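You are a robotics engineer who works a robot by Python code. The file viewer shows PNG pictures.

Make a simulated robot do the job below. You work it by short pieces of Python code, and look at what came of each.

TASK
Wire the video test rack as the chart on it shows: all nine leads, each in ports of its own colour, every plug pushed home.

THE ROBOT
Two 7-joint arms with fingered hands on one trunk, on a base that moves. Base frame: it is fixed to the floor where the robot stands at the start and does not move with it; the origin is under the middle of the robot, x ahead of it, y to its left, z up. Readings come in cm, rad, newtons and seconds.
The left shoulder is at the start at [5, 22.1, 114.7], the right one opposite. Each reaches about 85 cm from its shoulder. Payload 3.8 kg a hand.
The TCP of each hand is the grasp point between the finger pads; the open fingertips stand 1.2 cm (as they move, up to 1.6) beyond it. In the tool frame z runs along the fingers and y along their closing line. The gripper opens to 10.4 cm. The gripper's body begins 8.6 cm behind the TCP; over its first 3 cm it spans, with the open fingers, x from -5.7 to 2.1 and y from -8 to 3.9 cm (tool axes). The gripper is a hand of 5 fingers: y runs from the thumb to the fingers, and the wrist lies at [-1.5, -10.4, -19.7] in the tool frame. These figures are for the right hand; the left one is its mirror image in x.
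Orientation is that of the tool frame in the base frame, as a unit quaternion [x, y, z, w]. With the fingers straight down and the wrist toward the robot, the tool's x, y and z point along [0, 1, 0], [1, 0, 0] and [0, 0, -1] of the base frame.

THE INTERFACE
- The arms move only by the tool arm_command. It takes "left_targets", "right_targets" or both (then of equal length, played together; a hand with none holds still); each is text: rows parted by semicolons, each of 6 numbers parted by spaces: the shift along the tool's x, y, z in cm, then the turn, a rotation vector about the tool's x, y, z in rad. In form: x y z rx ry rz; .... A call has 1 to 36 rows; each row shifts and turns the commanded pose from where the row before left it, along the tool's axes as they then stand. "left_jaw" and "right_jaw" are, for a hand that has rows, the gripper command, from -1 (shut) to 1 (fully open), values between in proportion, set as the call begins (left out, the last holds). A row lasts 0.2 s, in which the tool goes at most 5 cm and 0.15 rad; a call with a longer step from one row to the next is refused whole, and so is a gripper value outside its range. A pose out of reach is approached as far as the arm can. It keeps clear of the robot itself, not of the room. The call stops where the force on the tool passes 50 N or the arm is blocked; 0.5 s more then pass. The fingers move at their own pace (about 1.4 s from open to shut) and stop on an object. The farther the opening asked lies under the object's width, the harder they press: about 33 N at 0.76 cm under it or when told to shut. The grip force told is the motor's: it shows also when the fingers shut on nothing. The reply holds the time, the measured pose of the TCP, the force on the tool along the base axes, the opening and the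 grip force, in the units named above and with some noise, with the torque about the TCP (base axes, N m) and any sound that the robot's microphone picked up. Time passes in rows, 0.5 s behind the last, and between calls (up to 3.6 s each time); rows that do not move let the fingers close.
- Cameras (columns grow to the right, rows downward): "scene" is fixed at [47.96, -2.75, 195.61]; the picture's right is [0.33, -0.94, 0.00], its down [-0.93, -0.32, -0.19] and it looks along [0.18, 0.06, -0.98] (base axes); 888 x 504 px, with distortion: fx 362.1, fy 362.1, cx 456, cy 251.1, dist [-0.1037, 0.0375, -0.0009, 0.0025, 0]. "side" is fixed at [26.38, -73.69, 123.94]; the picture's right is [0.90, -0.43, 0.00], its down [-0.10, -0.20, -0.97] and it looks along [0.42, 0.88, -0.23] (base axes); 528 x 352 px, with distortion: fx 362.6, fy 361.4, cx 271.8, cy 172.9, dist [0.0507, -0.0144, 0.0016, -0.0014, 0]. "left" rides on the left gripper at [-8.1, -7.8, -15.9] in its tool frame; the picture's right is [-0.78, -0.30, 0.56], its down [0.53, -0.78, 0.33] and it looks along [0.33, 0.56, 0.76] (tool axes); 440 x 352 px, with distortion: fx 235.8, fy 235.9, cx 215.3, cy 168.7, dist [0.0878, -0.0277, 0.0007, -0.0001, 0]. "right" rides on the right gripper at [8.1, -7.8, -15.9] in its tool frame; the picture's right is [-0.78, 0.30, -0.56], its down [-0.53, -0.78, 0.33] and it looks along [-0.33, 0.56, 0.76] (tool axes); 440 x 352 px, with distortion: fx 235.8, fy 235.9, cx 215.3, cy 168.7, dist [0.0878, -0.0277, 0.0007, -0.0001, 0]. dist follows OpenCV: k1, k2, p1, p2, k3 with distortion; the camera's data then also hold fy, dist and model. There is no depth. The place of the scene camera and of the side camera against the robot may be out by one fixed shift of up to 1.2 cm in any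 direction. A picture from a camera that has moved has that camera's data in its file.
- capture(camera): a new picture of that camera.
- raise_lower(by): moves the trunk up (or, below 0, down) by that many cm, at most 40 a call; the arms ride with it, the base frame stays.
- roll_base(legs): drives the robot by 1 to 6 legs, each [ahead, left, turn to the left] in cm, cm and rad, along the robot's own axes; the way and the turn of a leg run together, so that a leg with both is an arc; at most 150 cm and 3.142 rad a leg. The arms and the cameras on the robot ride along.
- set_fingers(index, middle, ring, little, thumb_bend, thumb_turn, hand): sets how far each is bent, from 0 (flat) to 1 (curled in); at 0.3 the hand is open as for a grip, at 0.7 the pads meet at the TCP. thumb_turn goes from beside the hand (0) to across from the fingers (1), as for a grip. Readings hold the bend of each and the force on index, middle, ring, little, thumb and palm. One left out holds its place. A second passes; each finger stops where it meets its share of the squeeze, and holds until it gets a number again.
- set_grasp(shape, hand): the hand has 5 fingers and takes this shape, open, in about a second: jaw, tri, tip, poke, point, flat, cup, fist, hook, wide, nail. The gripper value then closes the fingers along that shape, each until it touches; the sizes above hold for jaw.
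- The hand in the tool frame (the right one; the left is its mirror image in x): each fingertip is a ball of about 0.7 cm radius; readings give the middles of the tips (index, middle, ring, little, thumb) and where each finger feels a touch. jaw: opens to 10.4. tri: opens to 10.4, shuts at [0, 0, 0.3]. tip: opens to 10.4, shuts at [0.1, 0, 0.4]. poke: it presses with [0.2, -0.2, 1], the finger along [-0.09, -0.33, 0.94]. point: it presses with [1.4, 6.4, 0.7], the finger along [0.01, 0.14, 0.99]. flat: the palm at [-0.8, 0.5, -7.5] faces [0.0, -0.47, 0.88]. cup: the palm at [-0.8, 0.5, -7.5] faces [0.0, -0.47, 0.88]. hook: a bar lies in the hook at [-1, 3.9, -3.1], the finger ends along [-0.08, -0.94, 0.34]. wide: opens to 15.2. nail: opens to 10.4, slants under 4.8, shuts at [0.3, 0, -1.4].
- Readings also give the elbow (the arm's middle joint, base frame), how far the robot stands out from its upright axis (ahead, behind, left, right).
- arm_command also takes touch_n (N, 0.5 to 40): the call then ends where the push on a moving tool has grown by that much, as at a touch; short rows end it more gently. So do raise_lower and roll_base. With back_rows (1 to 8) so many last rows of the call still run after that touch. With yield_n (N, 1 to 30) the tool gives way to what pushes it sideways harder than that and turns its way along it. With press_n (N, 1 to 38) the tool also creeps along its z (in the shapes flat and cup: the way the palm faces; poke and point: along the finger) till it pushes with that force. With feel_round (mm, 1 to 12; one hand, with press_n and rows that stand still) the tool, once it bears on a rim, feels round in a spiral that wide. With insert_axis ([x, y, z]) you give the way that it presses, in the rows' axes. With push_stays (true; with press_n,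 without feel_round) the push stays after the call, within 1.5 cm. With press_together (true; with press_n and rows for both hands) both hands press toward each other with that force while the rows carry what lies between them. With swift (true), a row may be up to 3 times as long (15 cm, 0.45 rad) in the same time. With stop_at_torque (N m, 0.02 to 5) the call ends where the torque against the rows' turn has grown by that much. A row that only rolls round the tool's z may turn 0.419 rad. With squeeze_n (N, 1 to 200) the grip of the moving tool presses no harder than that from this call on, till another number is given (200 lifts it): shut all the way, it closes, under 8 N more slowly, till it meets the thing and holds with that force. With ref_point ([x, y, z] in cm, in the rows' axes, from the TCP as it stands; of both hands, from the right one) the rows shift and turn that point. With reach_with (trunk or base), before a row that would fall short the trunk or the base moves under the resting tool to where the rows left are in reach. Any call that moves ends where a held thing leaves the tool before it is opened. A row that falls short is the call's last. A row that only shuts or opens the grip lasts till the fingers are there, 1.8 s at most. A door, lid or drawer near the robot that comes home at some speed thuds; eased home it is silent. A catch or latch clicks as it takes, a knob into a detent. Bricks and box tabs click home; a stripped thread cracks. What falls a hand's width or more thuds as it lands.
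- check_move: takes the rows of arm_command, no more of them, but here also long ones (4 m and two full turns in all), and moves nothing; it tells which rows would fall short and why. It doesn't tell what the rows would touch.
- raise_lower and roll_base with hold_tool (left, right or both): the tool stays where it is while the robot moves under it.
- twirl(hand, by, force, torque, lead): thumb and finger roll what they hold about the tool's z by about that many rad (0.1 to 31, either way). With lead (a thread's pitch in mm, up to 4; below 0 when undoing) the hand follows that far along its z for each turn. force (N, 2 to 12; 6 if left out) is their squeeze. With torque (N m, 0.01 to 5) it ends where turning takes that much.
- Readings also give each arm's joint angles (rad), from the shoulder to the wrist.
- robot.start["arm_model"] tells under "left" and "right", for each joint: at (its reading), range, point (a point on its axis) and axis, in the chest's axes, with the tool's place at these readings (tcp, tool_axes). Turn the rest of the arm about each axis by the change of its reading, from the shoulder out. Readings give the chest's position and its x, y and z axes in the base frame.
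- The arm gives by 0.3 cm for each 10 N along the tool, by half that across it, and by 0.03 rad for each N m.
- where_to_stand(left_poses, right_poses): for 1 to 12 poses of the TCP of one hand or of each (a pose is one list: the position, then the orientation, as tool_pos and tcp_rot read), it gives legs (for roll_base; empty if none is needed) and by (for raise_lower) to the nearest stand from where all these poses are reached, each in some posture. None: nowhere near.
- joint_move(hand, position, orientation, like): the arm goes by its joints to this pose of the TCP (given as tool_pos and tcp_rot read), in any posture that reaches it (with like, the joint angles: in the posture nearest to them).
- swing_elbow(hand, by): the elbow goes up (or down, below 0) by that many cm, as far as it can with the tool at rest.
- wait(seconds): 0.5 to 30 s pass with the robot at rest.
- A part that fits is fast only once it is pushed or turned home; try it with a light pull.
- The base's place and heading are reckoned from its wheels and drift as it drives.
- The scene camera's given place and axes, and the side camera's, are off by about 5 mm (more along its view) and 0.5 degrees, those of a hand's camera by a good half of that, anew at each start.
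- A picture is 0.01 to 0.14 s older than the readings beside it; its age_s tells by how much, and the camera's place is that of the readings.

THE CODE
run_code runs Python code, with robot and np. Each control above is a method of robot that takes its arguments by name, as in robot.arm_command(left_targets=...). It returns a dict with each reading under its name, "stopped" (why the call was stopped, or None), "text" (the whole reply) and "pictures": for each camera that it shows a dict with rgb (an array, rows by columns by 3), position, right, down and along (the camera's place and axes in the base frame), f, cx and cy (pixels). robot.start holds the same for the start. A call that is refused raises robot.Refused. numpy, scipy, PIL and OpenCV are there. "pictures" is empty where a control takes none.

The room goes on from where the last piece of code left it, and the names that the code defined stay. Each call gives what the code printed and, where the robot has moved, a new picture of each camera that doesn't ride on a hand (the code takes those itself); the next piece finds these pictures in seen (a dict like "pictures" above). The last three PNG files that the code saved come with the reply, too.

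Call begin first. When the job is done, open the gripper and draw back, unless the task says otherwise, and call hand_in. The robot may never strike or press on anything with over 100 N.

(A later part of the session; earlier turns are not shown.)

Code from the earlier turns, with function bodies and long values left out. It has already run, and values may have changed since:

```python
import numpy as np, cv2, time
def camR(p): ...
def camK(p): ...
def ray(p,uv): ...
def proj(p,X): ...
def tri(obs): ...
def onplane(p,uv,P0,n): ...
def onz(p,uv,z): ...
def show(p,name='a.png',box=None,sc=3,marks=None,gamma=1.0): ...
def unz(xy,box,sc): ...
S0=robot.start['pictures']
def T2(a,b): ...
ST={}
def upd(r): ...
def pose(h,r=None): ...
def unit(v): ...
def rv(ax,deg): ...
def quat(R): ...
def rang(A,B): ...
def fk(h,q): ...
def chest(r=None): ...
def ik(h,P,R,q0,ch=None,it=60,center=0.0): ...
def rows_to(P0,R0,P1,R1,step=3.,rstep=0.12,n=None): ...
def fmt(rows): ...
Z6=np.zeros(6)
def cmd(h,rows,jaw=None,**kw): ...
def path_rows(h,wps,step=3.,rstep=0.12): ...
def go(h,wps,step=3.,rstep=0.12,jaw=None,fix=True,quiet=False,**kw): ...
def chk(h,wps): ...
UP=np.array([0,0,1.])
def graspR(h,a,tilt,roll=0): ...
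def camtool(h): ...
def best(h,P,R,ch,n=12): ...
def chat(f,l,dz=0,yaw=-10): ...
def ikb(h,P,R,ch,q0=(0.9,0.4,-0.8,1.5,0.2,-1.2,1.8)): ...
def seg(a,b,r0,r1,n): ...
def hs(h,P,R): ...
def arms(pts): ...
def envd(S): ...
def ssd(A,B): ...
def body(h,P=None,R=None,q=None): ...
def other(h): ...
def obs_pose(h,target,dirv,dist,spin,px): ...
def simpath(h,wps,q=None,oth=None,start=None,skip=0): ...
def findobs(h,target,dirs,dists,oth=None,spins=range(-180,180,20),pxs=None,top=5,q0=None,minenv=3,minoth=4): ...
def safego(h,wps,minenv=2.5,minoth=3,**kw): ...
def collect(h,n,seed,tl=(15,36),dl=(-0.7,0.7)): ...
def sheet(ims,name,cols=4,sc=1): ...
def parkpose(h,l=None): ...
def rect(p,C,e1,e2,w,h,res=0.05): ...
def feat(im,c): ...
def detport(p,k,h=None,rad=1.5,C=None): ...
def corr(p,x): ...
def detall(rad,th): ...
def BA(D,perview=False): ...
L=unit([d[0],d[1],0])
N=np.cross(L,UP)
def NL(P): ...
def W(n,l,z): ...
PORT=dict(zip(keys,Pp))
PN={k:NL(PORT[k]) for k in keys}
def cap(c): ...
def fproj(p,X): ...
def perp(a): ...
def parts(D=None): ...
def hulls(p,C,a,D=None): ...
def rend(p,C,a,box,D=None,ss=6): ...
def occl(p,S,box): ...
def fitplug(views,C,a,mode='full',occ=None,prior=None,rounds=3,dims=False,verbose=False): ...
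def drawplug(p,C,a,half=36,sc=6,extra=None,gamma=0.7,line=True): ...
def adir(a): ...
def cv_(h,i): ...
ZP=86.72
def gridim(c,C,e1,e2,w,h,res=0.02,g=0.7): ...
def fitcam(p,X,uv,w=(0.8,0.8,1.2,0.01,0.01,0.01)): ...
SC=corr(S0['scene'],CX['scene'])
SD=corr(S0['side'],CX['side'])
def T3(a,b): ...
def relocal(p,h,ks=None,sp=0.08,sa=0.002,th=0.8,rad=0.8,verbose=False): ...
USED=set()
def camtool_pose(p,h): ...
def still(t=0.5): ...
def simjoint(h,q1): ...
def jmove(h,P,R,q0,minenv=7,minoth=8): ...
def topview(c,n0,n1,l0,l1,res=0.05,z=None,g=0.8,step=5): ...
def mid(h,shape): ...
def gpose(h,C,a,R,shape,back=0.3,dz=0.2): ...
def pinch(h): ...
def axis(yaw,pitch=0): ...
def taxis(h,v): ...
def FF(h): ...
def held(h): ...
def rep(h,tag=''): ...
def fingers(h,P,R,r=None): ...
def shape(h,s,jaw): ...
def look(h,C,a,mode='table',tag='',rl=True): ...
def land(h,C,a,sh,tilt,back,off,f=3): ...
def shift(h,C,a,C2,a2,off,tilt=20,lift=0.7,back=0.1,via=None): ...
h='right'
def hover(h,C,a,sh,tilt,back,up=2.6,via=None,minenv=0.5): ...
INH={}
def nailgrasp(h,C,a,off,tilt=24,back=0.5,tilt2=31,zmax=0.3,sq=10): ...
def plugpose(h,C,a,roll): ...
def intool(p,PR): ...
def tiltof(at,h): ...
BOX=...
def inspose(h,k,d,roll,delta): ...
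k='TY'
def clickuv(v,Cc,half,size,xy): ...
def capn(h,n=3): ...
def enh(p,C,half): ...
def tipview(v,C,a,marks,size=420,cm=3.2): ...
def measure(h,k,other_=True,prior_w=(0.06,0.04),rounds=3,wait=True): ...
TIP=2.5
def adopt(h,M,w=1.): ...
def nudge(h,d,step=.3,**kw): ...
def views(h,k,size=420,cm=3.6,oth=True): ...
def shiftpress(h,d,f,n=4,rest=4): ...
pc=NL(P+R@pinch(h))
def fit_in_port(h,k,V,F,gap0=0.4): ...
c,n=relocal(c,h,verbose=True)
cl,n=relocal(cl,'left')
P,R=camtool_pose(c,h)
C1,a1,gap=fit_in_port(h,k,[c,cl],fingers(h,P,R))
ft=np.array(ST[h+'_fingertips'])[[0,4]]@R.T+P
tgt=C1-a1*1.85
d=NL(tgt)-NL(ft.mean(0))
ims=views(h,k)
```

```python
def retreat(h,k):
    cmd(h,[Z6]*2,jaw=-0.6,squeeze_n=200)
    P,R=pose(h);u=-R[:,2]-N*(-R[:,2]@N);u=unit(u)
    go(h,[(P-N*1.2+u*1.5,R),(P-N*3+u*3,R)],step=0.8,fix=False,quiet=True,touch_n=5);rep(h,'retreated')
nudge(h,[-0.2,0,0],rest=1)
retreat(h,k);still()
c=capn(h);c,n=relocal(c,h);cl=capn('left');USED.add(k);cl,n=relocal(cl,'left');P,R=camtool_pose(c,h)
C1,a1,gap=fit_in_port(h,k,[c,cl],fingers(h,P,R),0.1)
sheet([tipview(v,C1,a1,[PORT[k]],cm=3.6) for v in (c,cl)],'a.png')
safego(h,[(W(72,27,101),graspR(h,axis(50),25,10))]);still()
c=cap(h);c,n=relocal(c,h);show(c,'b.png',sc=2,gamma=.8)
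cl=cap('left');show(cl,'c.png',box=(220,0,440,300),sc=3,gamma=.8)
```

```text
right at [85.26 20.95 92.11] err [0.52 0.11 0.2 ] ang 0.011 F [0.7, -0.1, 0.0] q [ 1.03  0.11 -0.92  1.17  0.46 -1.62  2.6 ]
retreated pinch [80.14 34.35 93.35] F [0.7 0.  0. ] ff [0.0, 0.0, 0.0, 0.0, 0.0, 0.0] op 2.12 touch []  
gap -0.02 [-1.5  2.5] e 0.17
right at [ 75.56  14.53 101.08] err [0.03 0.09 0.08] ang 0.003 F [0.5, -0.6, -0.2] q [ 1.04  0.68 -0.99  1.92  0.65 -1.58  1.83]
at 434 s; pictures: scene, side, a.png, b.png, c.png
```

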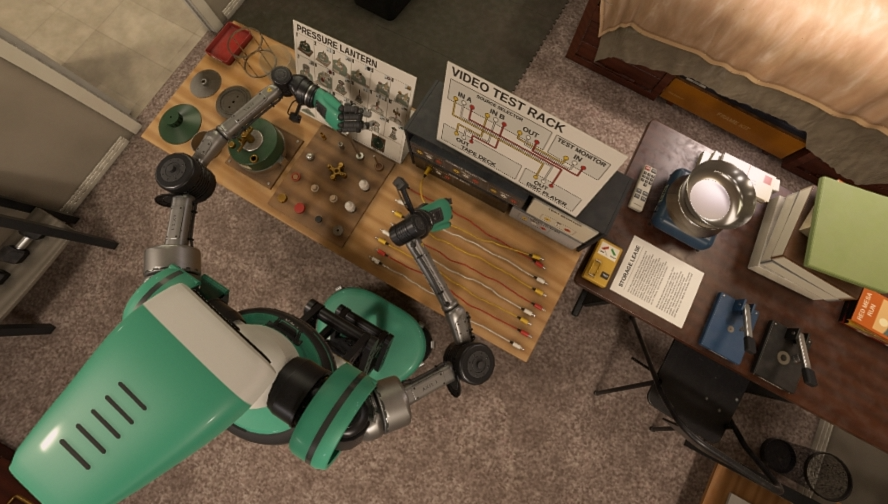

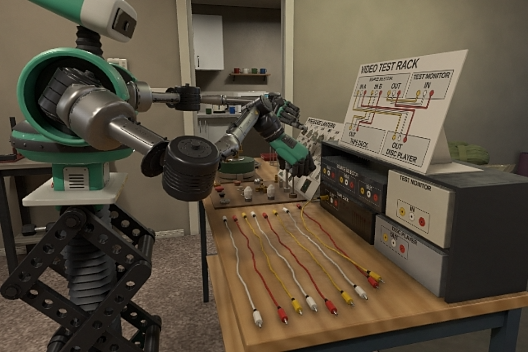

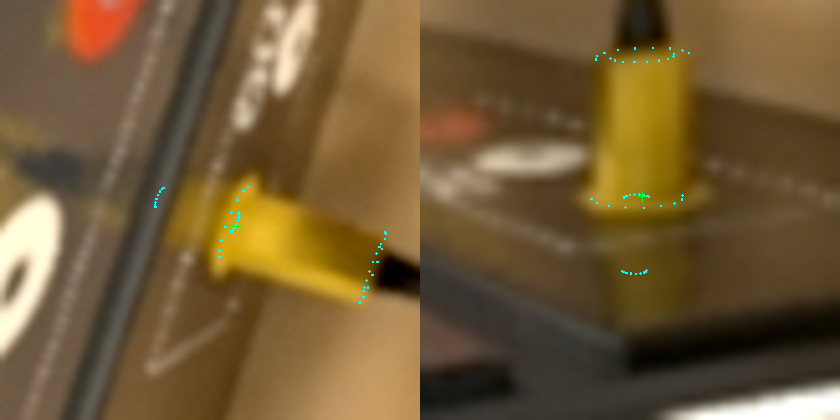

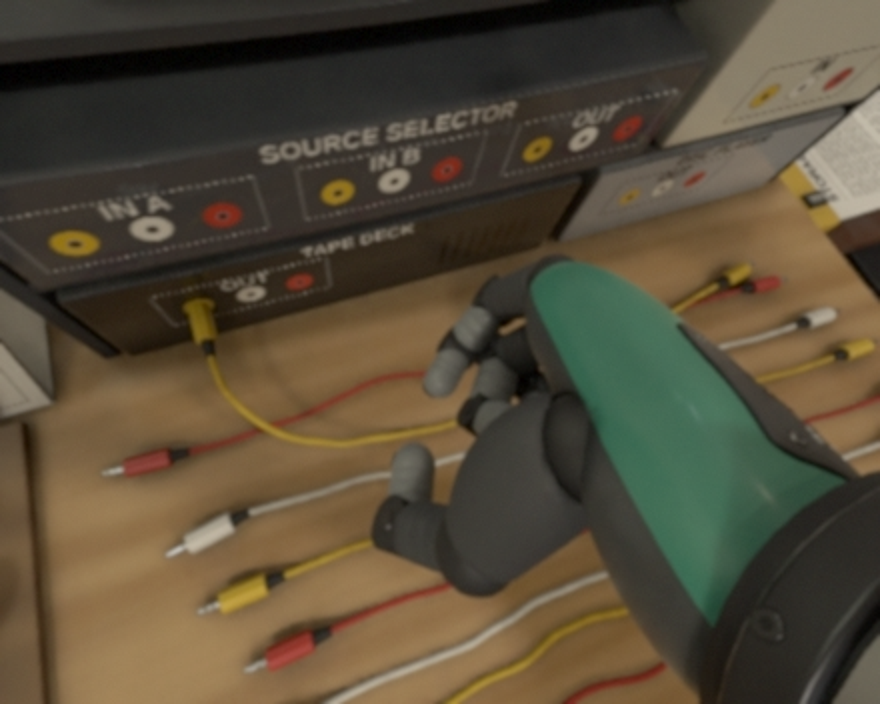

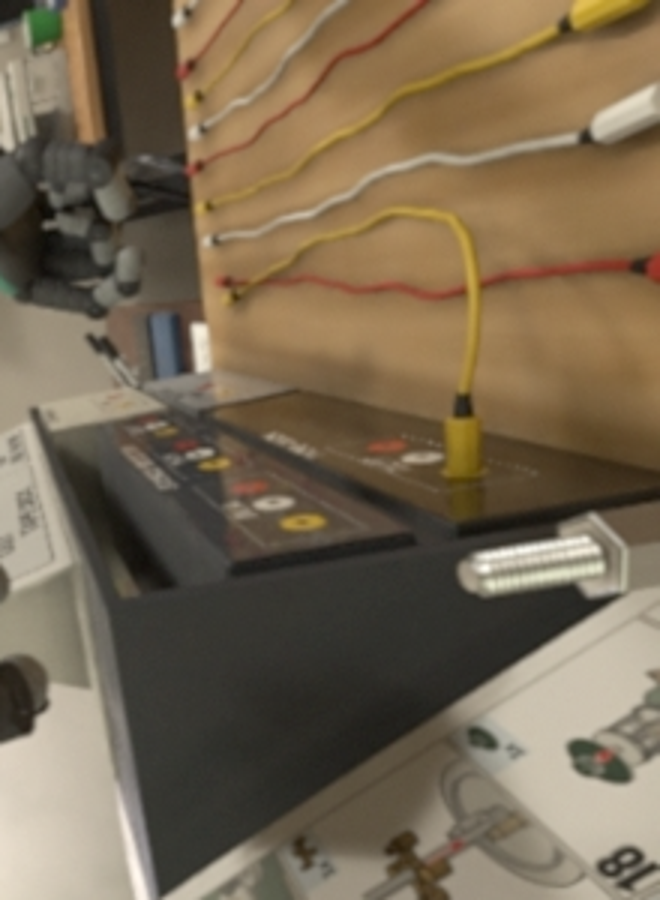

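```python
def T2c(a,b): return NL(tri([(SC,unz(a,(360,40),4)),(SD,unz(b,(200,40),4))])[0])
print('chart',T2c((1072,468),(1073,38)),T2c((352,85),(644,99)),T2c((866,706),(905,538)),T2c((308,402),(553,410)))
print('circles',T2c((386,373),(601,352)),T2c((446,405),(630,360)),T2c((703,548),(776,388)),T2c((765,583),(821,398)),T2c((381,236),(632,211)),T2c((894,512),(927,212)))
print('rack',T2c((975,780),(1024,590)),T2c((180,355),(487,405)))
def moved(box=(440,60,630,200)):
    a=cv2.cvtColor(S0['scene']['rgb'],cv2.COLOR_RGB2GRAY).astype(np.float32)[box[1]:box[3],box[0]:box[2]]
    b=cv2.cvtColor(cap('scene')['rgb'],cv2.COLOR_RGB2GRAY).astype(np.float32)[box[1]:box[3],box[0]:box[2]]
    return cv2.phaseCorrelate(a,b)
print('chart shift px',moved())
h='right'
shape(h,'tip',-0.64)
C=W(72.05,38.9,ZP);a=axis(89)
c,C,a,off=hover(h,C,a,'tip',20,0.1,via=(W(71,35,96),graspR(h,a,20)));ims=[drawplug(c,C,a,42,5)]
C2=W(72.6,42.8,ZP)
print(shift(h,C,a,C2,axis(88),off))
shape(h,'nail',-0.6)
c,C,a,off=hover(h,C2,axis(88),'nail',24,0.5);ims.append(drawplug(c,C,a,42,5));sheet(ims,'a.png')
```

```text
chart [ 92.44  -8.66 131.97] [ 93.53  33.11 132.03] [ 86.37  -8.62 108.54] [ 87.01  32.8  109.12]
circles [ 88.66  28.12 114.03] [ 88.65  23.79 113.9 ] [ 87.99   5.42 114.18] [ 87.88   1.08 114.15] [ 91.29  29.92 123.97] [ 90.33  -2.74 124.11]
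rack [ 85.71 -17.08 108.14] [ 85.97  42.45 108.3 ]
chart shift px ((0.004186029275061287, 0.0172353853626106), 0.9843726484449925)
hover ports 6 cam-read [0.08 0.19 0.07] plug [72.58 38.64 86.72] [96.76  0.  ] e 0.063
landed pinch [72.44 38.39 86.96] F [-0.1 -0.4  1.8] ff [0.0, 0.0, 0.0, 0.0, 2.6, 0.0] op 1.88 touch [(4, [-0.43, -1.76, 1.09])]  
shut pinch [72.51 38.41 86.96] F [-0.7 -0.4  2.6] ff [4.2, 0.0, 0.0, 0.0, 6.0, 0.0] op 0.45 touch [(0, [0.1, 0.61, 0.56]), (4, [-0.08, -0.66, 0.69])]  
moved pinch [72.55 42.74 87.05] F [ 0.4 -1.   2.7] ff [4.2, 0.0, 0.1, 0.0, 5.5, 0.0] op 0.42 touch [(0, [0.01, 0.76, 0.58]), (4, [-0.19, -0.72, 0.76])]  
STOPPED right stopped in row 3 (right hand): the held thing left the tool; the commanded pose is now the measured one
right at [78.69 29.79 88.57] err [ 0.02  0.08 -2.02] ang 0.000 F [0.5, -0.4, -0.7] q [ 0.95  0.35 -1.2   1.56  0.45 -1.09  1.32]
True
hover ports 3 cam-read [0.03 0.02 0.04] plug [72.17 43.03 86.72] [90.78  0.  ] e 0.034
at 458 s; pictures: scene, side, a.png
```

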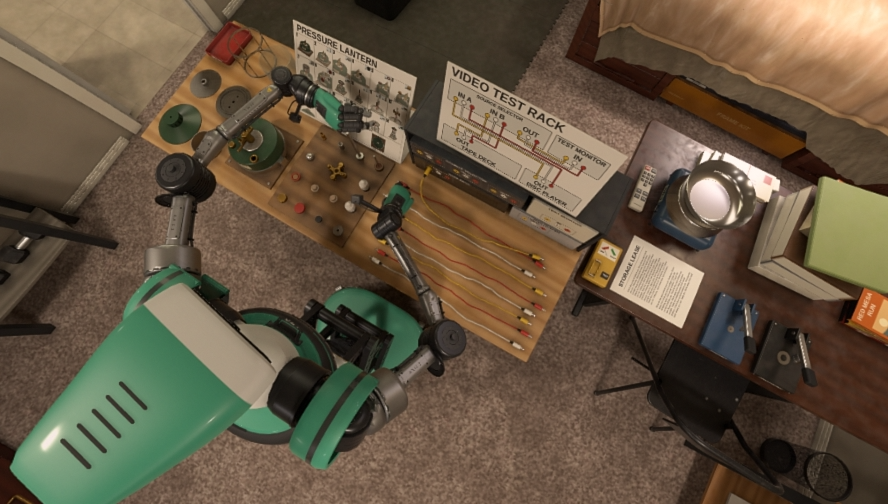

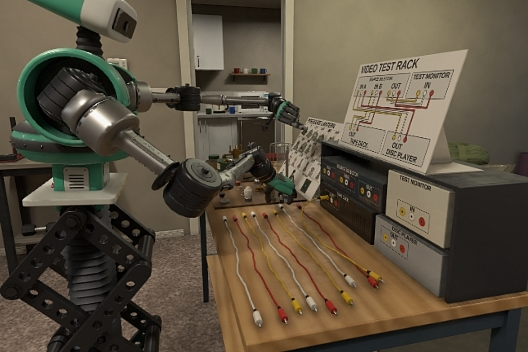

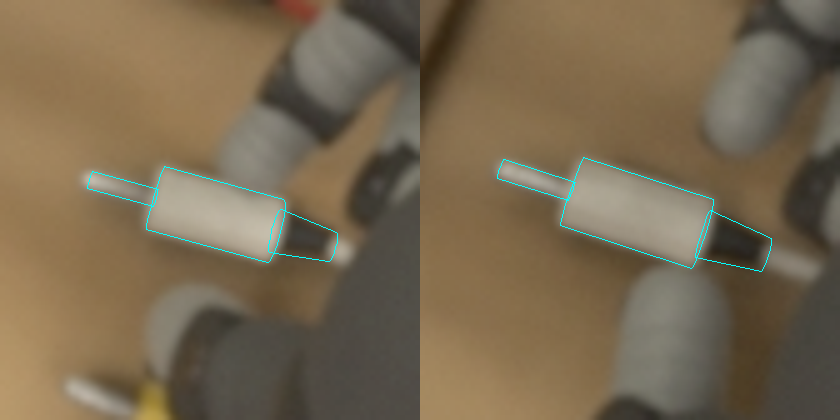

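```python
lib11 = r'''
def heard(r): return r.get('heard','')
def rep(h,tag=''):
    r=ST;P,R=pose(h);t=r.get(h+'_touch') or []
    F=np.array(r.get(h+'_mean force',r[h+'_ft_force']))
    print(tag,'pinch',NL(P+R@pinch(h)),'F',np.array([F@N,F@L,F[2]]).round(1),'ff',r[h+'_finger forces'],'op',r[h+'_opening'],'tch',[(i,x) for i,x in enumerate(t) if x],(r['stopped'] or '')[-200:][:0],'STOP '+r['stopped'][:75] if r['stopped'] else '','HEARD '+str(r['heard']) if r.get('heard') else '')
def lift(h,dz,step=1.):
    P,R=pose(h)
    for i in range(3):
        r=cmd(h,rows_to(pose(h)[0],pose(h)[1],P+UP*dz,R,step))
        if not r['stopped']: break
def shift(h,C,a,C2,a2,off,tilt=20,lift_=0.7,back=0.1,via=None):
    z=land(h,C,a,'tip',tilt,back,off)
    if z>0.62: print('too high',z);return False
    cmd(h,[Z6]*4,jaw=-1,squeeze_n=4,press_n=3,insert_axis=taxis(h,-UP))
    if not held(h): rep(h,'NOT HELD');return False
    P,R=pose(h);R2=graspR(h,a2,tilt);G2=gpose(h,C2,a2,R2,'tip',back);G2[2]=P[2]
    r=go(h,[(P+UP*lift_,R)]+(via or [])+[(G2+UP*lift_,R2),(G2+UP*0.15,R2)],step=1.0,rstep=0.1,fix=False,quiet=True);rep(h,'moved')
    cmd(h,[Z6]*4,jaw=-0.58,squeeze_n=200)
    lift(h,3.5)
    return True
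def nailgrasp(h,C,a,off,tilt=25,back=0.55,zmax=0.28,sq=10):
    z=land(h,C,a,'nail',tilt,back,off);ims=[]
    if z>zmax: print('too high',z);return False,[drawplug(cap(h),C,a,42,5)]
    cmd(h,[Z6]*5,jaw=-1,squeeze_n=5,press_n=3,insert_axis=taxis(h,-UP))
    if not held(h): rep(h,'NOT HELD');return False,[drawplug(cap(h),C,a,42,5)]
    cmd(h,[Z6]*4,jaw=-1,squeeze_n=sq,press_n=3,insert_axis=taxis(h,-UP))
    if not held(h): rep(h,'NOT HELD');return False,[drawplug(cap(h),C,a,42,5)]
    if FF(h)[0]<6.5:
        cmd(h,[Z6]*4,jaw=-1,squeeze_n=min(28,sq*9/max(FF(h)[0],3)),press_n=3,insert_axis=taxis(h,-UP));rep(h,'more squeeze')
    upd(robot.set_fingers(hand=h,middle=1,ring=1,little=1))
    P,R=pose(h);C0=P+R@pinch(h)+a*back;C0[2]=ZP
    c,C1,a1=look(h,C0,a,tag='held')
    Pc,Rc=camtool_pose(c,h);Ct=Rc.T@(C1-Pc);at=Rc.T@unit(a1+UP*0.035);INH[h]=(Ct,at);print('in hand',Ct,tiltof(at,h).round(1),'pinch',pinch(h))
    r=cmd(h,rows_to(P,R,P+UP*2.5,R,0.5)+[Z6]*2);rep(h,'lifted')
    c=cap(h);P,R=camtool_pose(c,h);ims.append(drawplug(c,P+R@INH[h][0],R@INH[h][1],42,5))
    return held(h),ims
def inspose(h,k,d,roll,delta):
    tip=PORT[k]+N*d;P,R=plugpose(h,tip-N*TIP,N,roll)
    Q=rv(R[:,1],(1 if h=='right' else -1)*delta)
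    return tip+Q@(P-tip),Q@R
'''
open('/workdir/lib11.py','w').write(lib11); exec(lib11)
BOX=[b for b in BOX if not b[0].startswith('chart')]+[('chart%d'%i,(86.4+.26*1.5*i,100),(-9,33.5),(108.3+1.5*i,109.8+1.5*i)) for i in range(16)]
ok,ims=nailgrasp(h,C,a,off);print(ok)
k='TW'
if ok:
    P,R=pose(h);P1,R1=inspose(h,k,-3.5,32,1.5)
    Pm,Rm=plugpose(h,W(73,35,94),axis(50),15)
    safego(h,[(P+UP*3-L*2,R),(Pm,Rm),(P1+UP*3-N*1,R1),(P1+UP*1.2,R1)],step=1.5,rstep=.1,minenv=0.5,minoth=3,quiet=True);rep(h)
    M=measure(h,k,prior_w=(0.1,0.08),rounds=4);ims+=M['ims']
sheet(ims,'a.png')
```

```text
landed pinch [72.18 42.26 86.81] F [-0.1 -0.   1.2] ff [1.2, 0.1, 0.0, 0.0, 2.5, 0.0] op 2.18 tch [(0, [-0.34, 2.13, -0.86]), (4, [-0.2, -2.05, -0.81])]   
held ports 2 cam-read [ 0.08  0.05 -0.03] plug [72.11 43.   86.72] [92.73  0.  ] e 0.059
in hand [ 0.88 -0.35 -1.09] [22.8 -2. ] pinch [ 0.34 -0.2  -1.52]
lifted pinch [72.15 42.41 89.16] F [-0.4  0.2 -0. ] ff [8.3, 0.0, 0.1, 0.1, 8.4, 0.0] op 0.68 tch [(0, [0.24, 0.45, -1.3]), (4, [0.35, -0.7, -1.35])]   
True
 pinch [78.89 32.35 92.24] F [0.6 0.4 0.4] ff [8.3, 0.0, 0.0, 0.0, 8.4, 0.0] op 0.68 tch [(0, [0.3, 0.47, -1.31]), (4, [0.33, -0.73, -1.41])]   
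ports 5 4 cam-read [-0.11 -0.07 -0.09] tip pred [-3.68 -0.13  1.27] [-1.   1.4] fit [-3.69 -0.1   1.23] [-0.5  2.1] e 0.09 in hand [ 0.85 -0.32 -1.03] [22.4 -2.7]
at 474 s; pictures: scene, side, a.png
```

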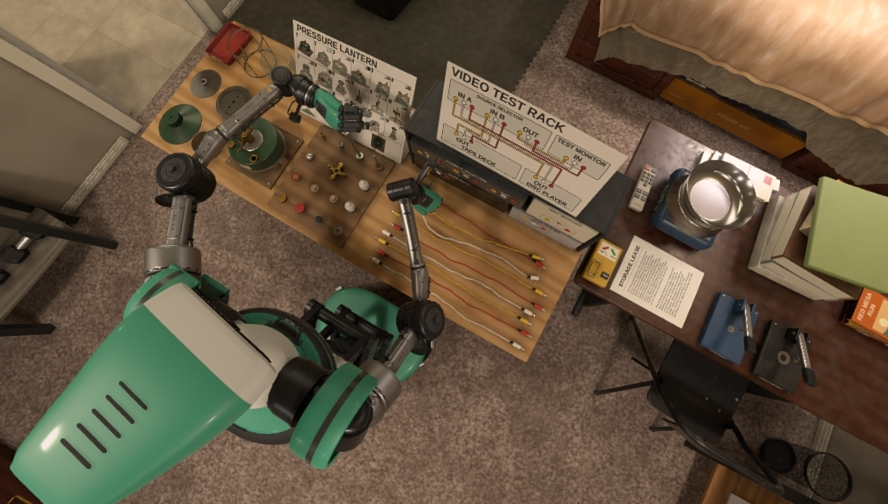

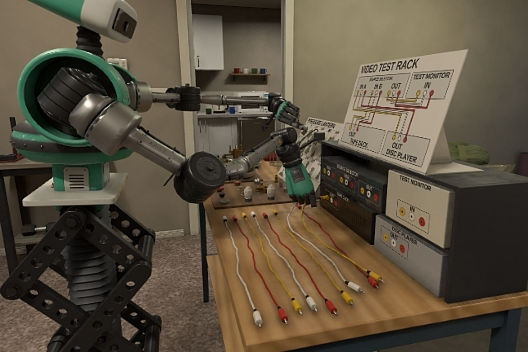

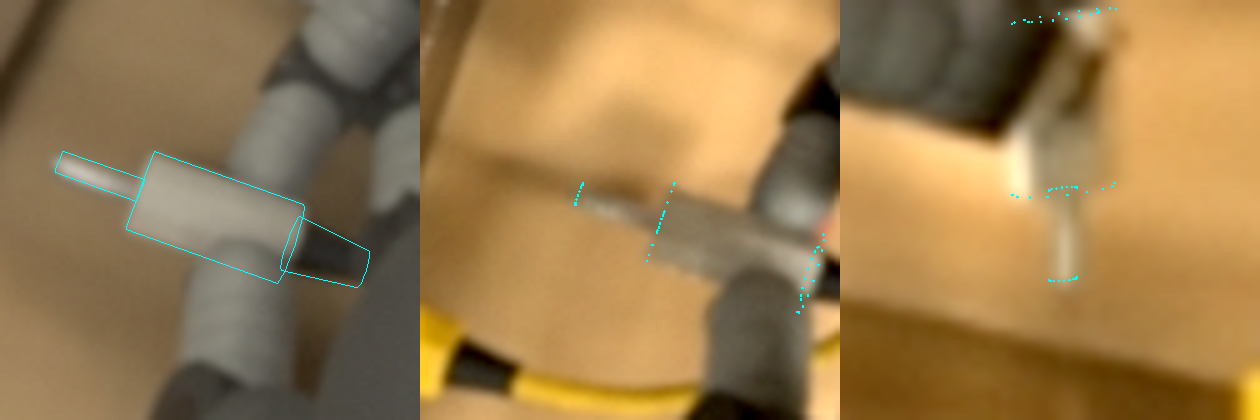

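```python
lib12 = r'''
def tipnow(h,off):
    P,R=pose(h);return NL(P+off+R@(INH[h][0]+INH[h][1]*TIP))
def feed(h,k,M,roll,delta=1.5,oth=True,w=0.7):
    adopt(h,M,w);off=M['P']-pose(h)[0]
    P1,R1=inspose(h,k,-1.7,roll,delta);P=pose(h)[0];P1=P1-off
    Pm=P1+N*((P-P1)@N)
    r=go(h,[(Pm,R1),(P1,R1)],step=0.6,rstep=.05,touch_n=4,quiet=True,fix=False)
    if r['stopped']: rep(h,'blocked');return False,[]
    M=measure(h,k,other_=oth);ims=M['ims']
    if np.linalg.norm(M['t']-M['t0'])>0.3: print('fit and prediction differ');return False,ims
    C,a=adopt(h,M,0.5);t=NL(C+a*TIP)-PN[k];off=M['P']-pose(h)[0]
    R=pose(h)[1];d1=N*(-0.5-t[0])-L*t[1]-UP*t[2]
    rows=rows_to(np.zeros(3),R,d1,R,0.3)+[Z6]+rows_to(np.zeros(3),R,N*1.45,R,0.1)
    r=cmd(h,rows,touch_n=3.5);tp=tipnow(h,off)-PN[k];rep(h,'fed %s'%tp)
    if tp[0]>0.3:
        r=cmd(h,[Z6]*5,press_n=5,insert_axis=taxis(h,N));tp=tipnow(h,off)-PN[k];rep(h,'seated %s'%tp)
    FEED.update(off=off,tp=tp)
    return tp[0]>0.55,ims
FEED={}
def views(h,k,size=420,cm=3.6,oth=True):
    ims=[]
    for hh in ([h,other(h)] if oth else [h]):
        v=capn(hh);v,n=relocal(v,hh);Cc=PORT[k]-N*1.5
        hf=int(round(cm*v['f']/((Cc-v['position'])@v['along'])));hf=max(12,min(hf,70))
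        q=enh(v,Cc,hf);cc=fproj(v,Cc);box=(int(cc[0]-hf),int(cc[1]-hf),int(cc[0]-hf)+2*hf,int(cc[1]-hf)+2*hf)
        ims.append(show(q,None,box,size/2/hf,marks=fproj(v,np.array([PORT[k],PORT[k]-N*2.42,PORT[k]-N*3.6])),gamma=.8).resize((size,size)))
    return ims
def fit_in_port(h,k,V,F,gap0=0.4):
    C=PORT[k]-N*(1.21+gap0)
    def prior(cc,aa):
        d=NL(cc+aa*1.7)-PN[k];return np.r_[d[1:]/0.03,(aa-N)/0.04]
    C1,a1,e=fitplug(V,C,N,occ=[F]*len(V),prior=prior,rounds=3)
    gap=PN[k][0]-NL(C1)[0]-1.21;print(k,'gap %.2f'%gap,adir(a1).round(1),'e %.2f'%e);return C1,a1,gap
def regrip(h,k,oth=True):
    """let go of the half seated plug and put the open pinch round its sleeve"""
    USED.add(k)
    nudge(h,[-0.08,0,0]);cmd(h,[Z6]*3,jaw=-0.66,squeeze_n=200)
    P,R=pose(h);pc=NL(P+FEED['off']+R@pinch(h))
    r=nudge(h,[PN[k][0]-0.5-2.42-0.75-pc[0],0,0],step=0.3,touch_n=4);still()
    c=capn(h);c,n=relocal(c,h);V=[c]
    if oth: V.append(relocal(capn(other(h)),other(h))[0])
    P,R=camtool_pose(c,h)
    C1,a1,gap=fit_in_port(h,k,V,fingers(h,P,R),0.5)
    ft=np.array(ST[h+'_fingertips'])[[0,4]]@R.T+P;tgt=C1-a1*1.85
    d=NL(tgt)-NL(ft.mean(0));print('ports',n,'to sleeve',d)
    return d,gap,[tipview(v,C1-a1*2.5,a1,list(ft)+[tgt],cm=3.6) for v in V]
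def pushhome(h,k,d):
    nudge(h,d,step=0.2,rest=1)
    cmd(h,[Z6]*5,jaw=-1,squeeze_n=10);rep(h,'shut')
    if not held(h): return False
    n0=NL(pose(h)[0])[0];snap=False
    for f in (14,19,23):
        r=cmd(h,[Z6]*6,press_n=f,insert_axis=taxis(h,N));rep(h,'press%d'%f)
        if 'snap' in str(heard(r)): snap=True
        if NL(pose(h)[0])[0]-n0>1.35 or (snap and f>15): break
    return snap
def retreat(h,k):
    nudge(h,[-0.2,0,0])
    cmd(h,[Z6]*4,jaw=-0.6,squeeze_n=200)
    P,R=pose(h);u=unit(-R[:,2]-N*(-R[:,2]@N))
    go(h,[(P-N*0.8+u*1.5,R),(P-N*2.5+u*3.2,R)],step=0.8,fix=False,quiet=True,touch_n=5);still()
def verify(h,k,oth=True):
    c=capn(h);c,n=relocal(c,h);V=[c]
    if oth: V.append(relocal(capn(other(h)),other(h))[0])
    P,R=camtool_pose(c,h);C1,a1,gap=fit_in_port(h,k,V,fingers(h,P,R),0.1)
    return gap,[tipview(v,C1,a1,[PORT[k]],cm=3.6) for v in V]
'''
open('/workdir/lib12.py','w').write(lib12); exec(lib12)
ok,ims=feed(h,k,M,32);print(ok)
sheet(ims+views(h,k),'a.png',2)
```

```text
ports 3 4 cam-read [-0.11 -0.04 -0.02] tip pred [-1.76 -0.    0.01] [-0.7  1.2] fit [-1.74  0.05 -0.1 ] [-0.2  0.3] e 0.05 in hand [ 0.85 -0.32 -0.97] [23.5 -2.4]
fed [ 0.33 -0.12 -0.03] pinch [82.9  32.3  90.97] F [-1.1 -0.3  0.1] ff [8.5, 0.0, 0.0, 0.1, 8.2, 0.0] op 0.68 tch [(0, [0.32, 0.53, -1.29]), (4, [0.36, -0.72, -1.3])]  STOP stopped in row 17 (right hand): the force on the tool changed by as much as 
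seated [ 0.39 -0.13  0.  ] pinch [82.93 32.32 91.  ] F [-3.4 -0.3  0. ] ff [8.6, 0.1, 0.0, 0.1, 8.3, 0.0] op 0.7 tch [(0, [0.24, 0.49, -1.3]), (4, [0.36, -0.73, -1.47])]   
False
at 481 s; pictures: scene, side, a.png
```

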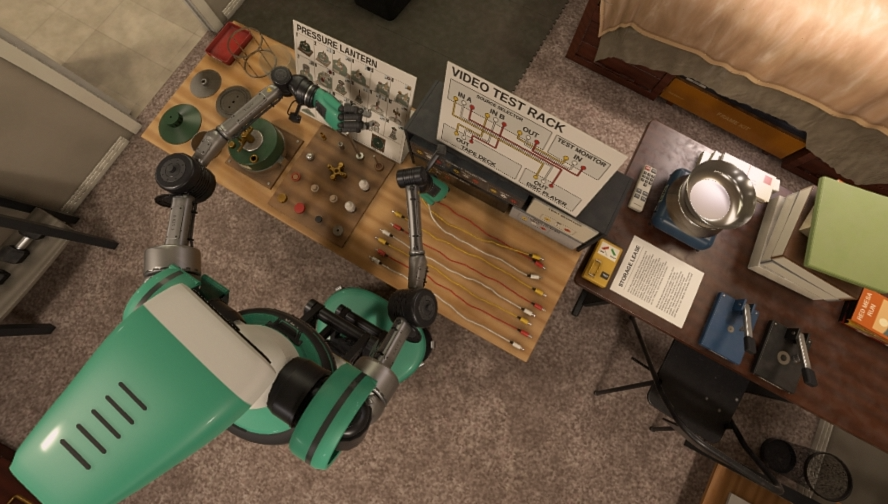

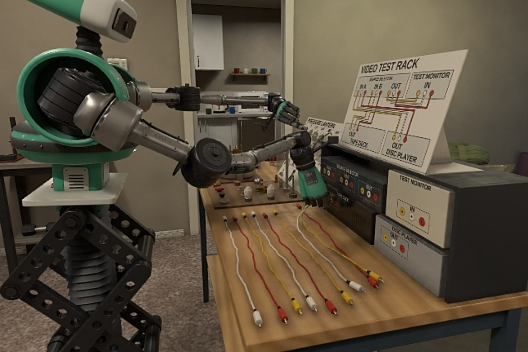

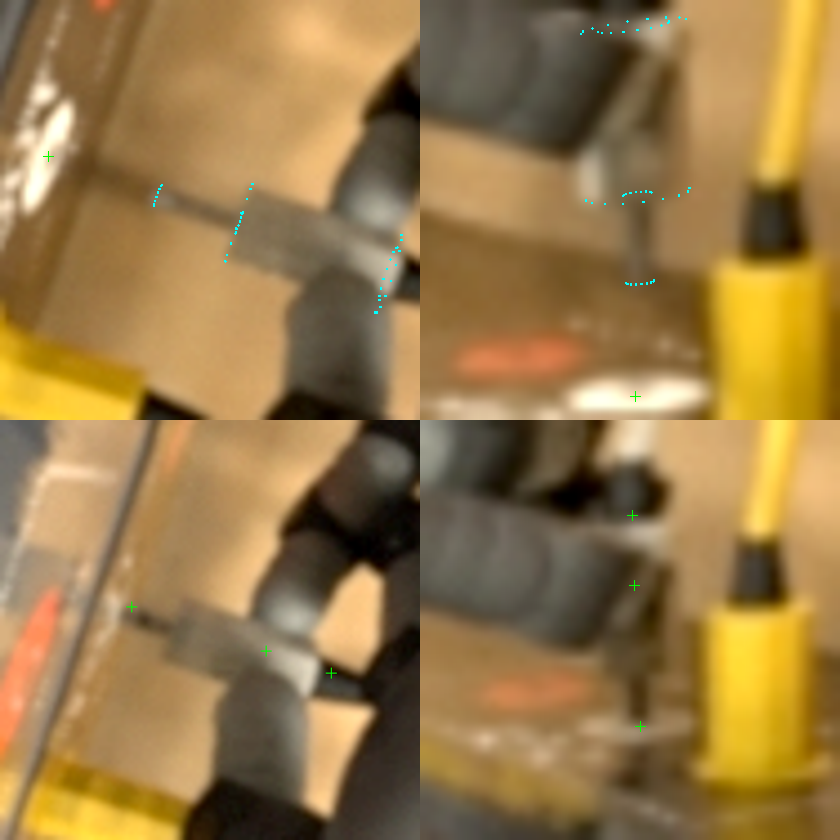

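```python
for i in range(2):
    r=cmd(h,[Z6]*6,press_n=8,insert_axis=taxis(h,N));tp=tipnow(h,FEED['off'])-PN[k];rep(h,'seat %s'%tp)
    if tp[0]>0.85: break
sheet(views(h,k),'a.png',2)
```

```text
seat [ 0.78 -0.05  0.12] pinch [83.32 32.4  91.12] F [-3.8 -0.7 -0.5] ff [8.8, 0.0, 0.0, 0.0, 7.6, 0.1] op 0.7 tch [(0, [0.31, 0.48, -1.23]), (4, [0.19, -0.67, -1.44])]   
seat [ 0.97 -0.02  0.03] pinch [83.52 32.38 91.  ] F [-5.9 -1.1 -0.3] ff [9.1, 0.0, 0.0, 0.0, 8.2, 0.0] op 0.7 tch [(0, [0.31, 0.45, -1.3]), (4, [0.17, -0.72, -1.4])]
at 484 s; pictures: scene, side, a.png
```

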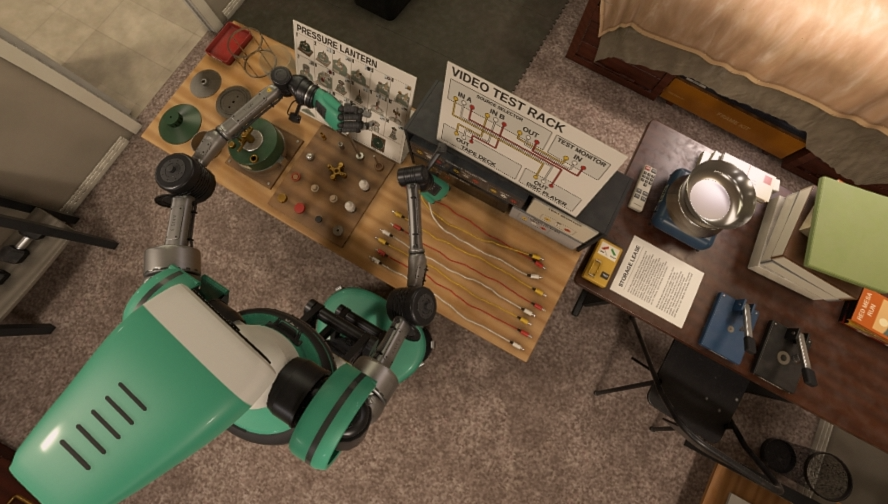

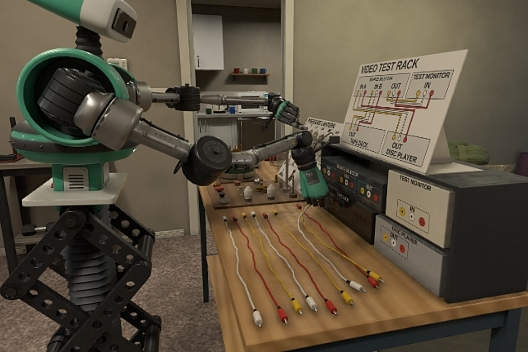

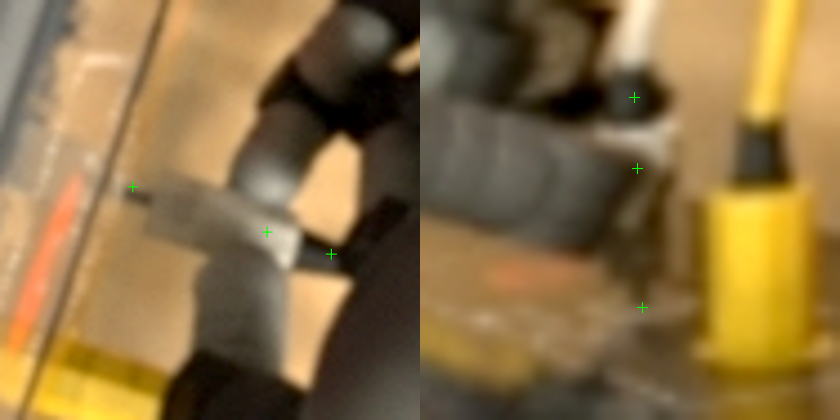

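```python
d,gap,ims=regrip(h,k)
if 0.1<gap<0.8 and np.abs(d).max()<0.7:
    print('snap',pushhome(h,k,d));retreat(h,k);gap,i2=verify(h,k);ims+=i2
sheet(ims,'a.png',4,0.75)
```

```text
TW gap 0.51 [-0.7  0.8] e 0.07
ports 0 to sleeve [-0.03  0.26 -0.13]
shut pinch [81.94 32.58 90.93] F [-0.3 -0.7 -0. ] ff [8.7, 0.1, 0.0, 0.0, 7.1, 0.0] op 0.25 tch [(0, [0.48, 0.06, -1.41]), (4, [0.28, -0.49, -1.6])]   
press14 pinch [82.15 32.56 90.94] F [-9.5 -0.6 -0.1] ff [15.2, 0.0, 0.0, 0.1, 7.3, 0.1] op 0.28 tch [(0, [0.66, 0.23, -1.08]), (4, [0.3, -0.48, -1.46])]   
press19 pinch [82.77 32.53 90.82] F [-11.5  -0.8   0.1] ff [13.5, 0.1, 0.0, 0.1, 9.9, 0.1] op 0.34 tch [(0, [0.52, 0.24, -1.3]), (4, [0.33, -0.43, -1.36])]   HEARD snap
snap True
right at [85.22 17.4  92.39] err [ 0.61 -0.04  0.27] ang 0.000 F [0.6, -0.4, -1.2] q [ 0.97  0.11 -0.74  1.18  0.36 -1.67  2.44]
TW gap 0.05 [-1.3  1.1] e 0.07
at 502 s; pictures: scene, side, a.png
```

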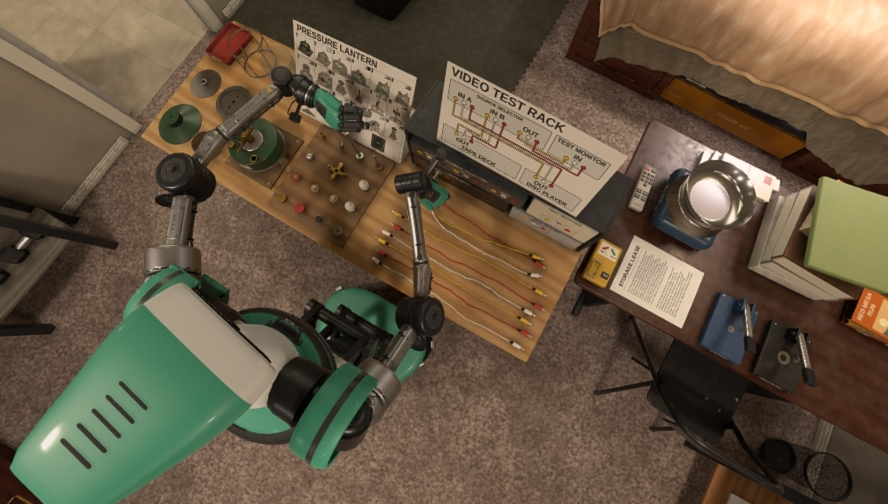

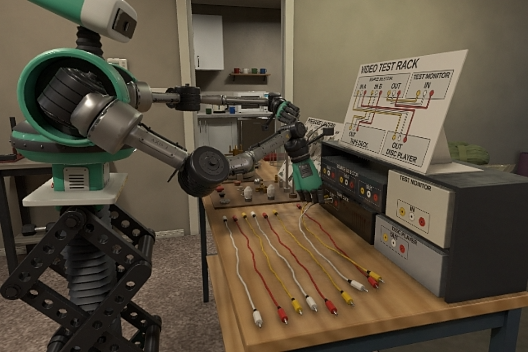

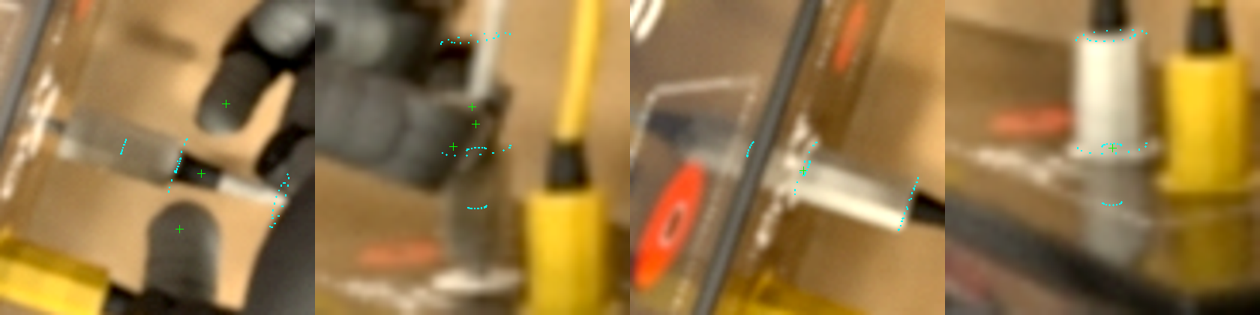

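```python
safego(h,[(W(73,22,102),graspR(h,axis(60),22,5))],quiet=True);still()
c1=capn(h);c1,n=relocal(c1,h)
safego(h,[(W(68,-2,103),graspR(h,axis(30),15,15))],quiet=True);still()
c2=capn(h);c2,n=relocal(c2,h)
topview(c1,62,86,8,46,0.04,z=86.3).save('a.png');topview(c2,60,86,-20,18,0.04).save('b.png')
```

```text
at 509 s; pictures: scene, side, a.png, b.png
```

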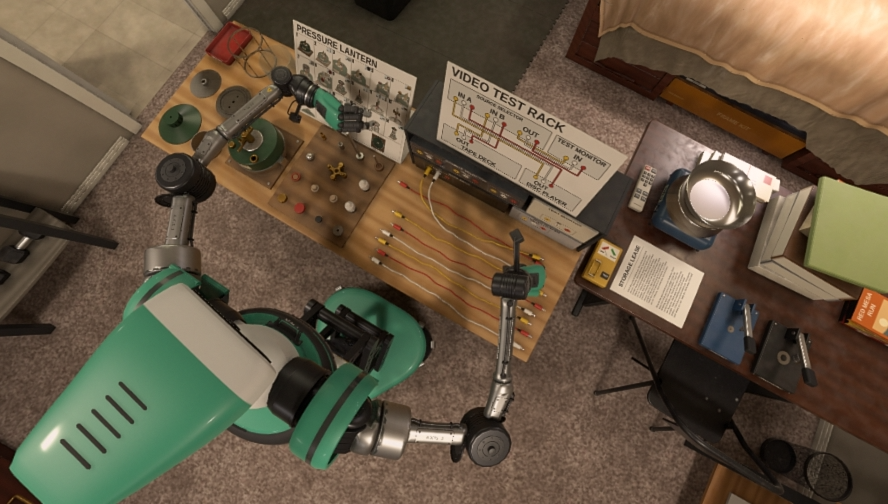

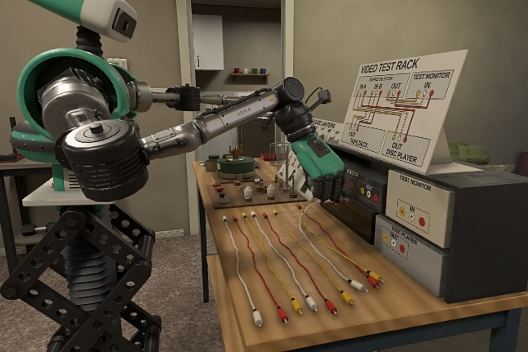

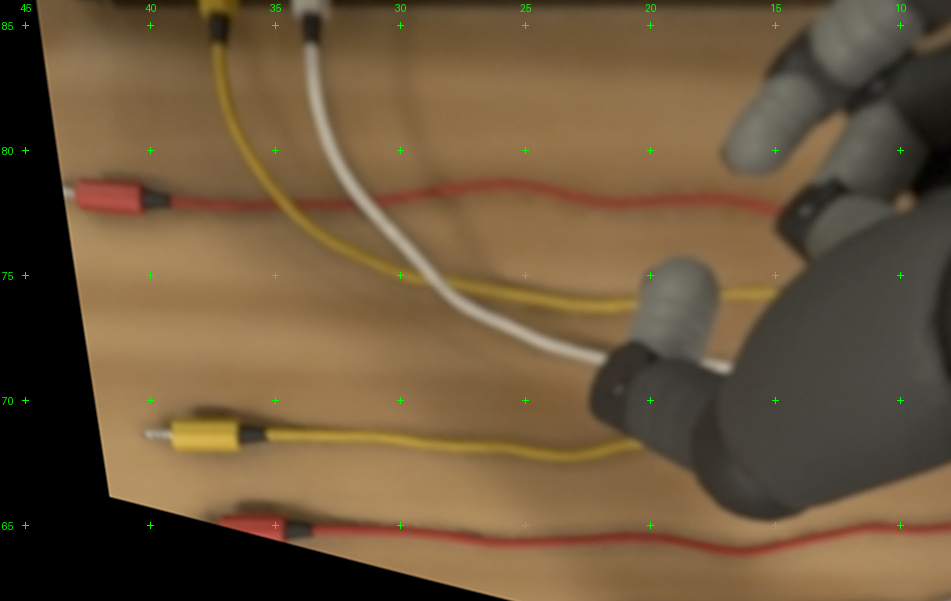

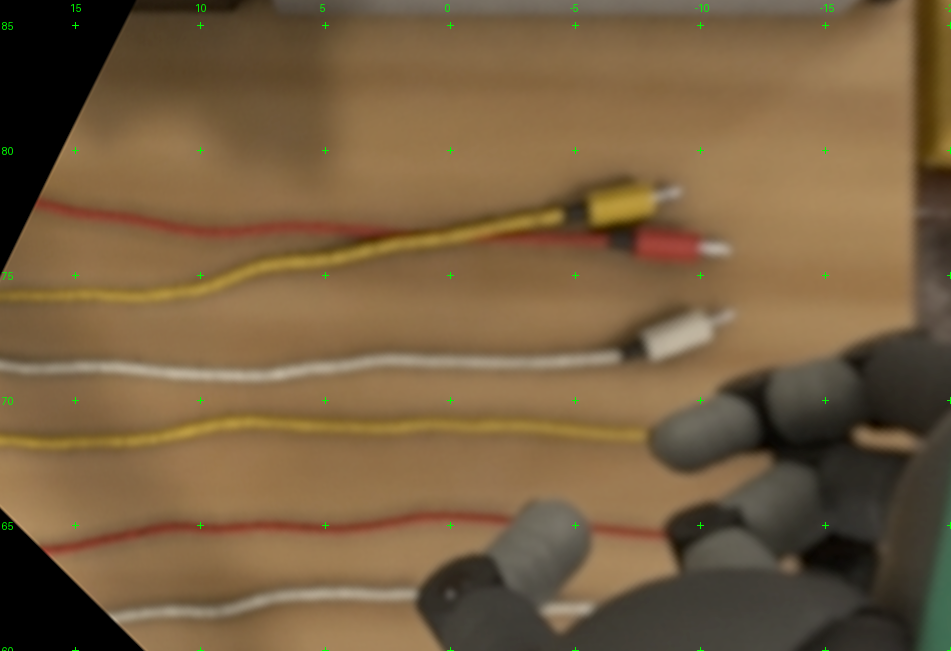

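```python
C=W(78.0,20,ZP);a=axis(90);Rg=graspR(h,a,10);G=gpose(h,C,a,Rg,'nail',0)
safego(h,[(W(72,15,100),Rg),(G+UP*3,Rg)],quiet=True,minenv=0.5)
z=land(h,C,a,'nail',10,0,np.zeros(3));print(z)
cmd(h,[Z6]*7,jaw=-1,squeeze_n=8,press_n=4,insert_axis=taxis(h,-UP));rep(h,'shut')
c=cap(h);ims=[drawplug(c,C,a,50,4,line=False)]
P,R=pose(h);cmd(h,rows_to(P,R,P+UP*1.6,R,0.4)+[Z6]*2);rep(h,'lift')
c=cap(h);ims.append(drawplug(c,C+UP*1.6,a,50,4,line=False));sheet(ims,'a.png')
```

```text
landed pinch [78.05 20.01 86.73] F [-0.2 -0.3  1.2] ff [1.3, 0.1, 0.1, 0.1, 1.7, 0.0] op 2.14 tch [(0, [0.04, 1.64, -0.69]), (4, [-0.22, -2.08, -0.88])]   
-0.009521510092184826
shut pinch [77.68 20.33 86.77] F [-0.7 -0.1  3.9] ff [0.4, 0.0, 0.0, 0.1, 3.9, 0.0] op 0.0 tch [(0, [0.41, -0.04, -0.71]), (4, [0.14, -0.49, -0.72])]   
lift pinch [77.69 20.15 88.01] F [-0.2 -0.  -0.1] ff [0.0, 0.1, 0.1, 0.0, 0.0, 0.1] op 0.0 tch []
at 521 s; pictures: scene, side, a.png
```

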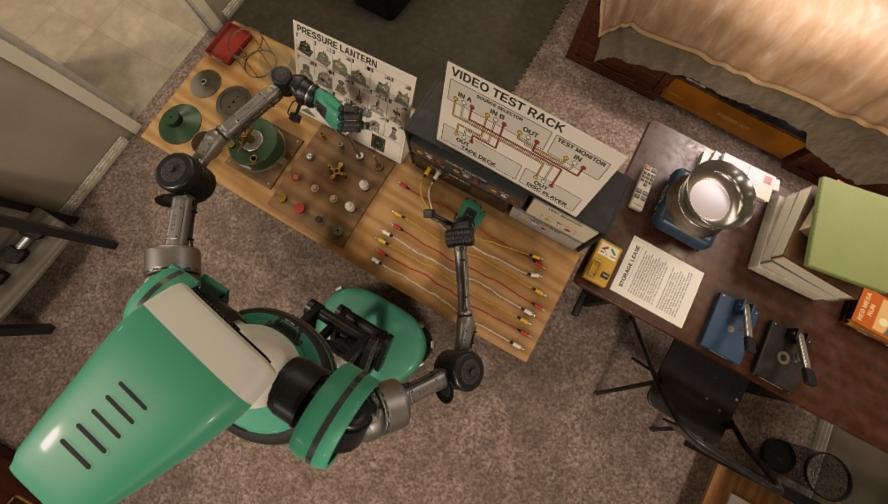

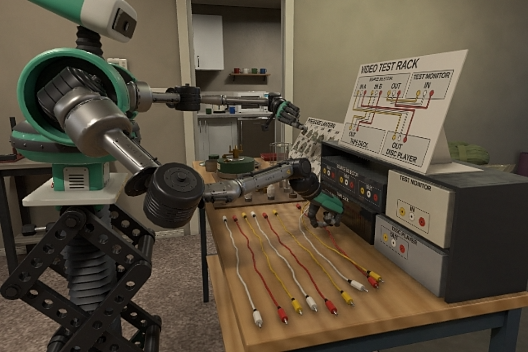

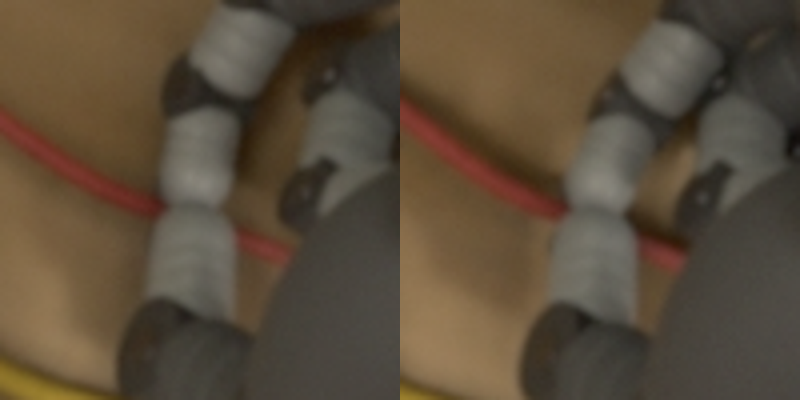

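```python
P,R=pose(h);go(h,[(P+UP*3-L*3,R)],step=0.6,fix=False,quiet=True);still();rep(h)
c=cap(h);show(c,'a.png',box=(0,100,300,330),sc=3,gamma=.8)
```

```text
pinch [77.81 17.2  91.08] F [0.1 0.4 0. ] ff [0.1, 0.0, 0.0, 0.0, 0.0, 0.0] op 0.0 tch []
at 524 s; pictures: scene, side, a.png
```

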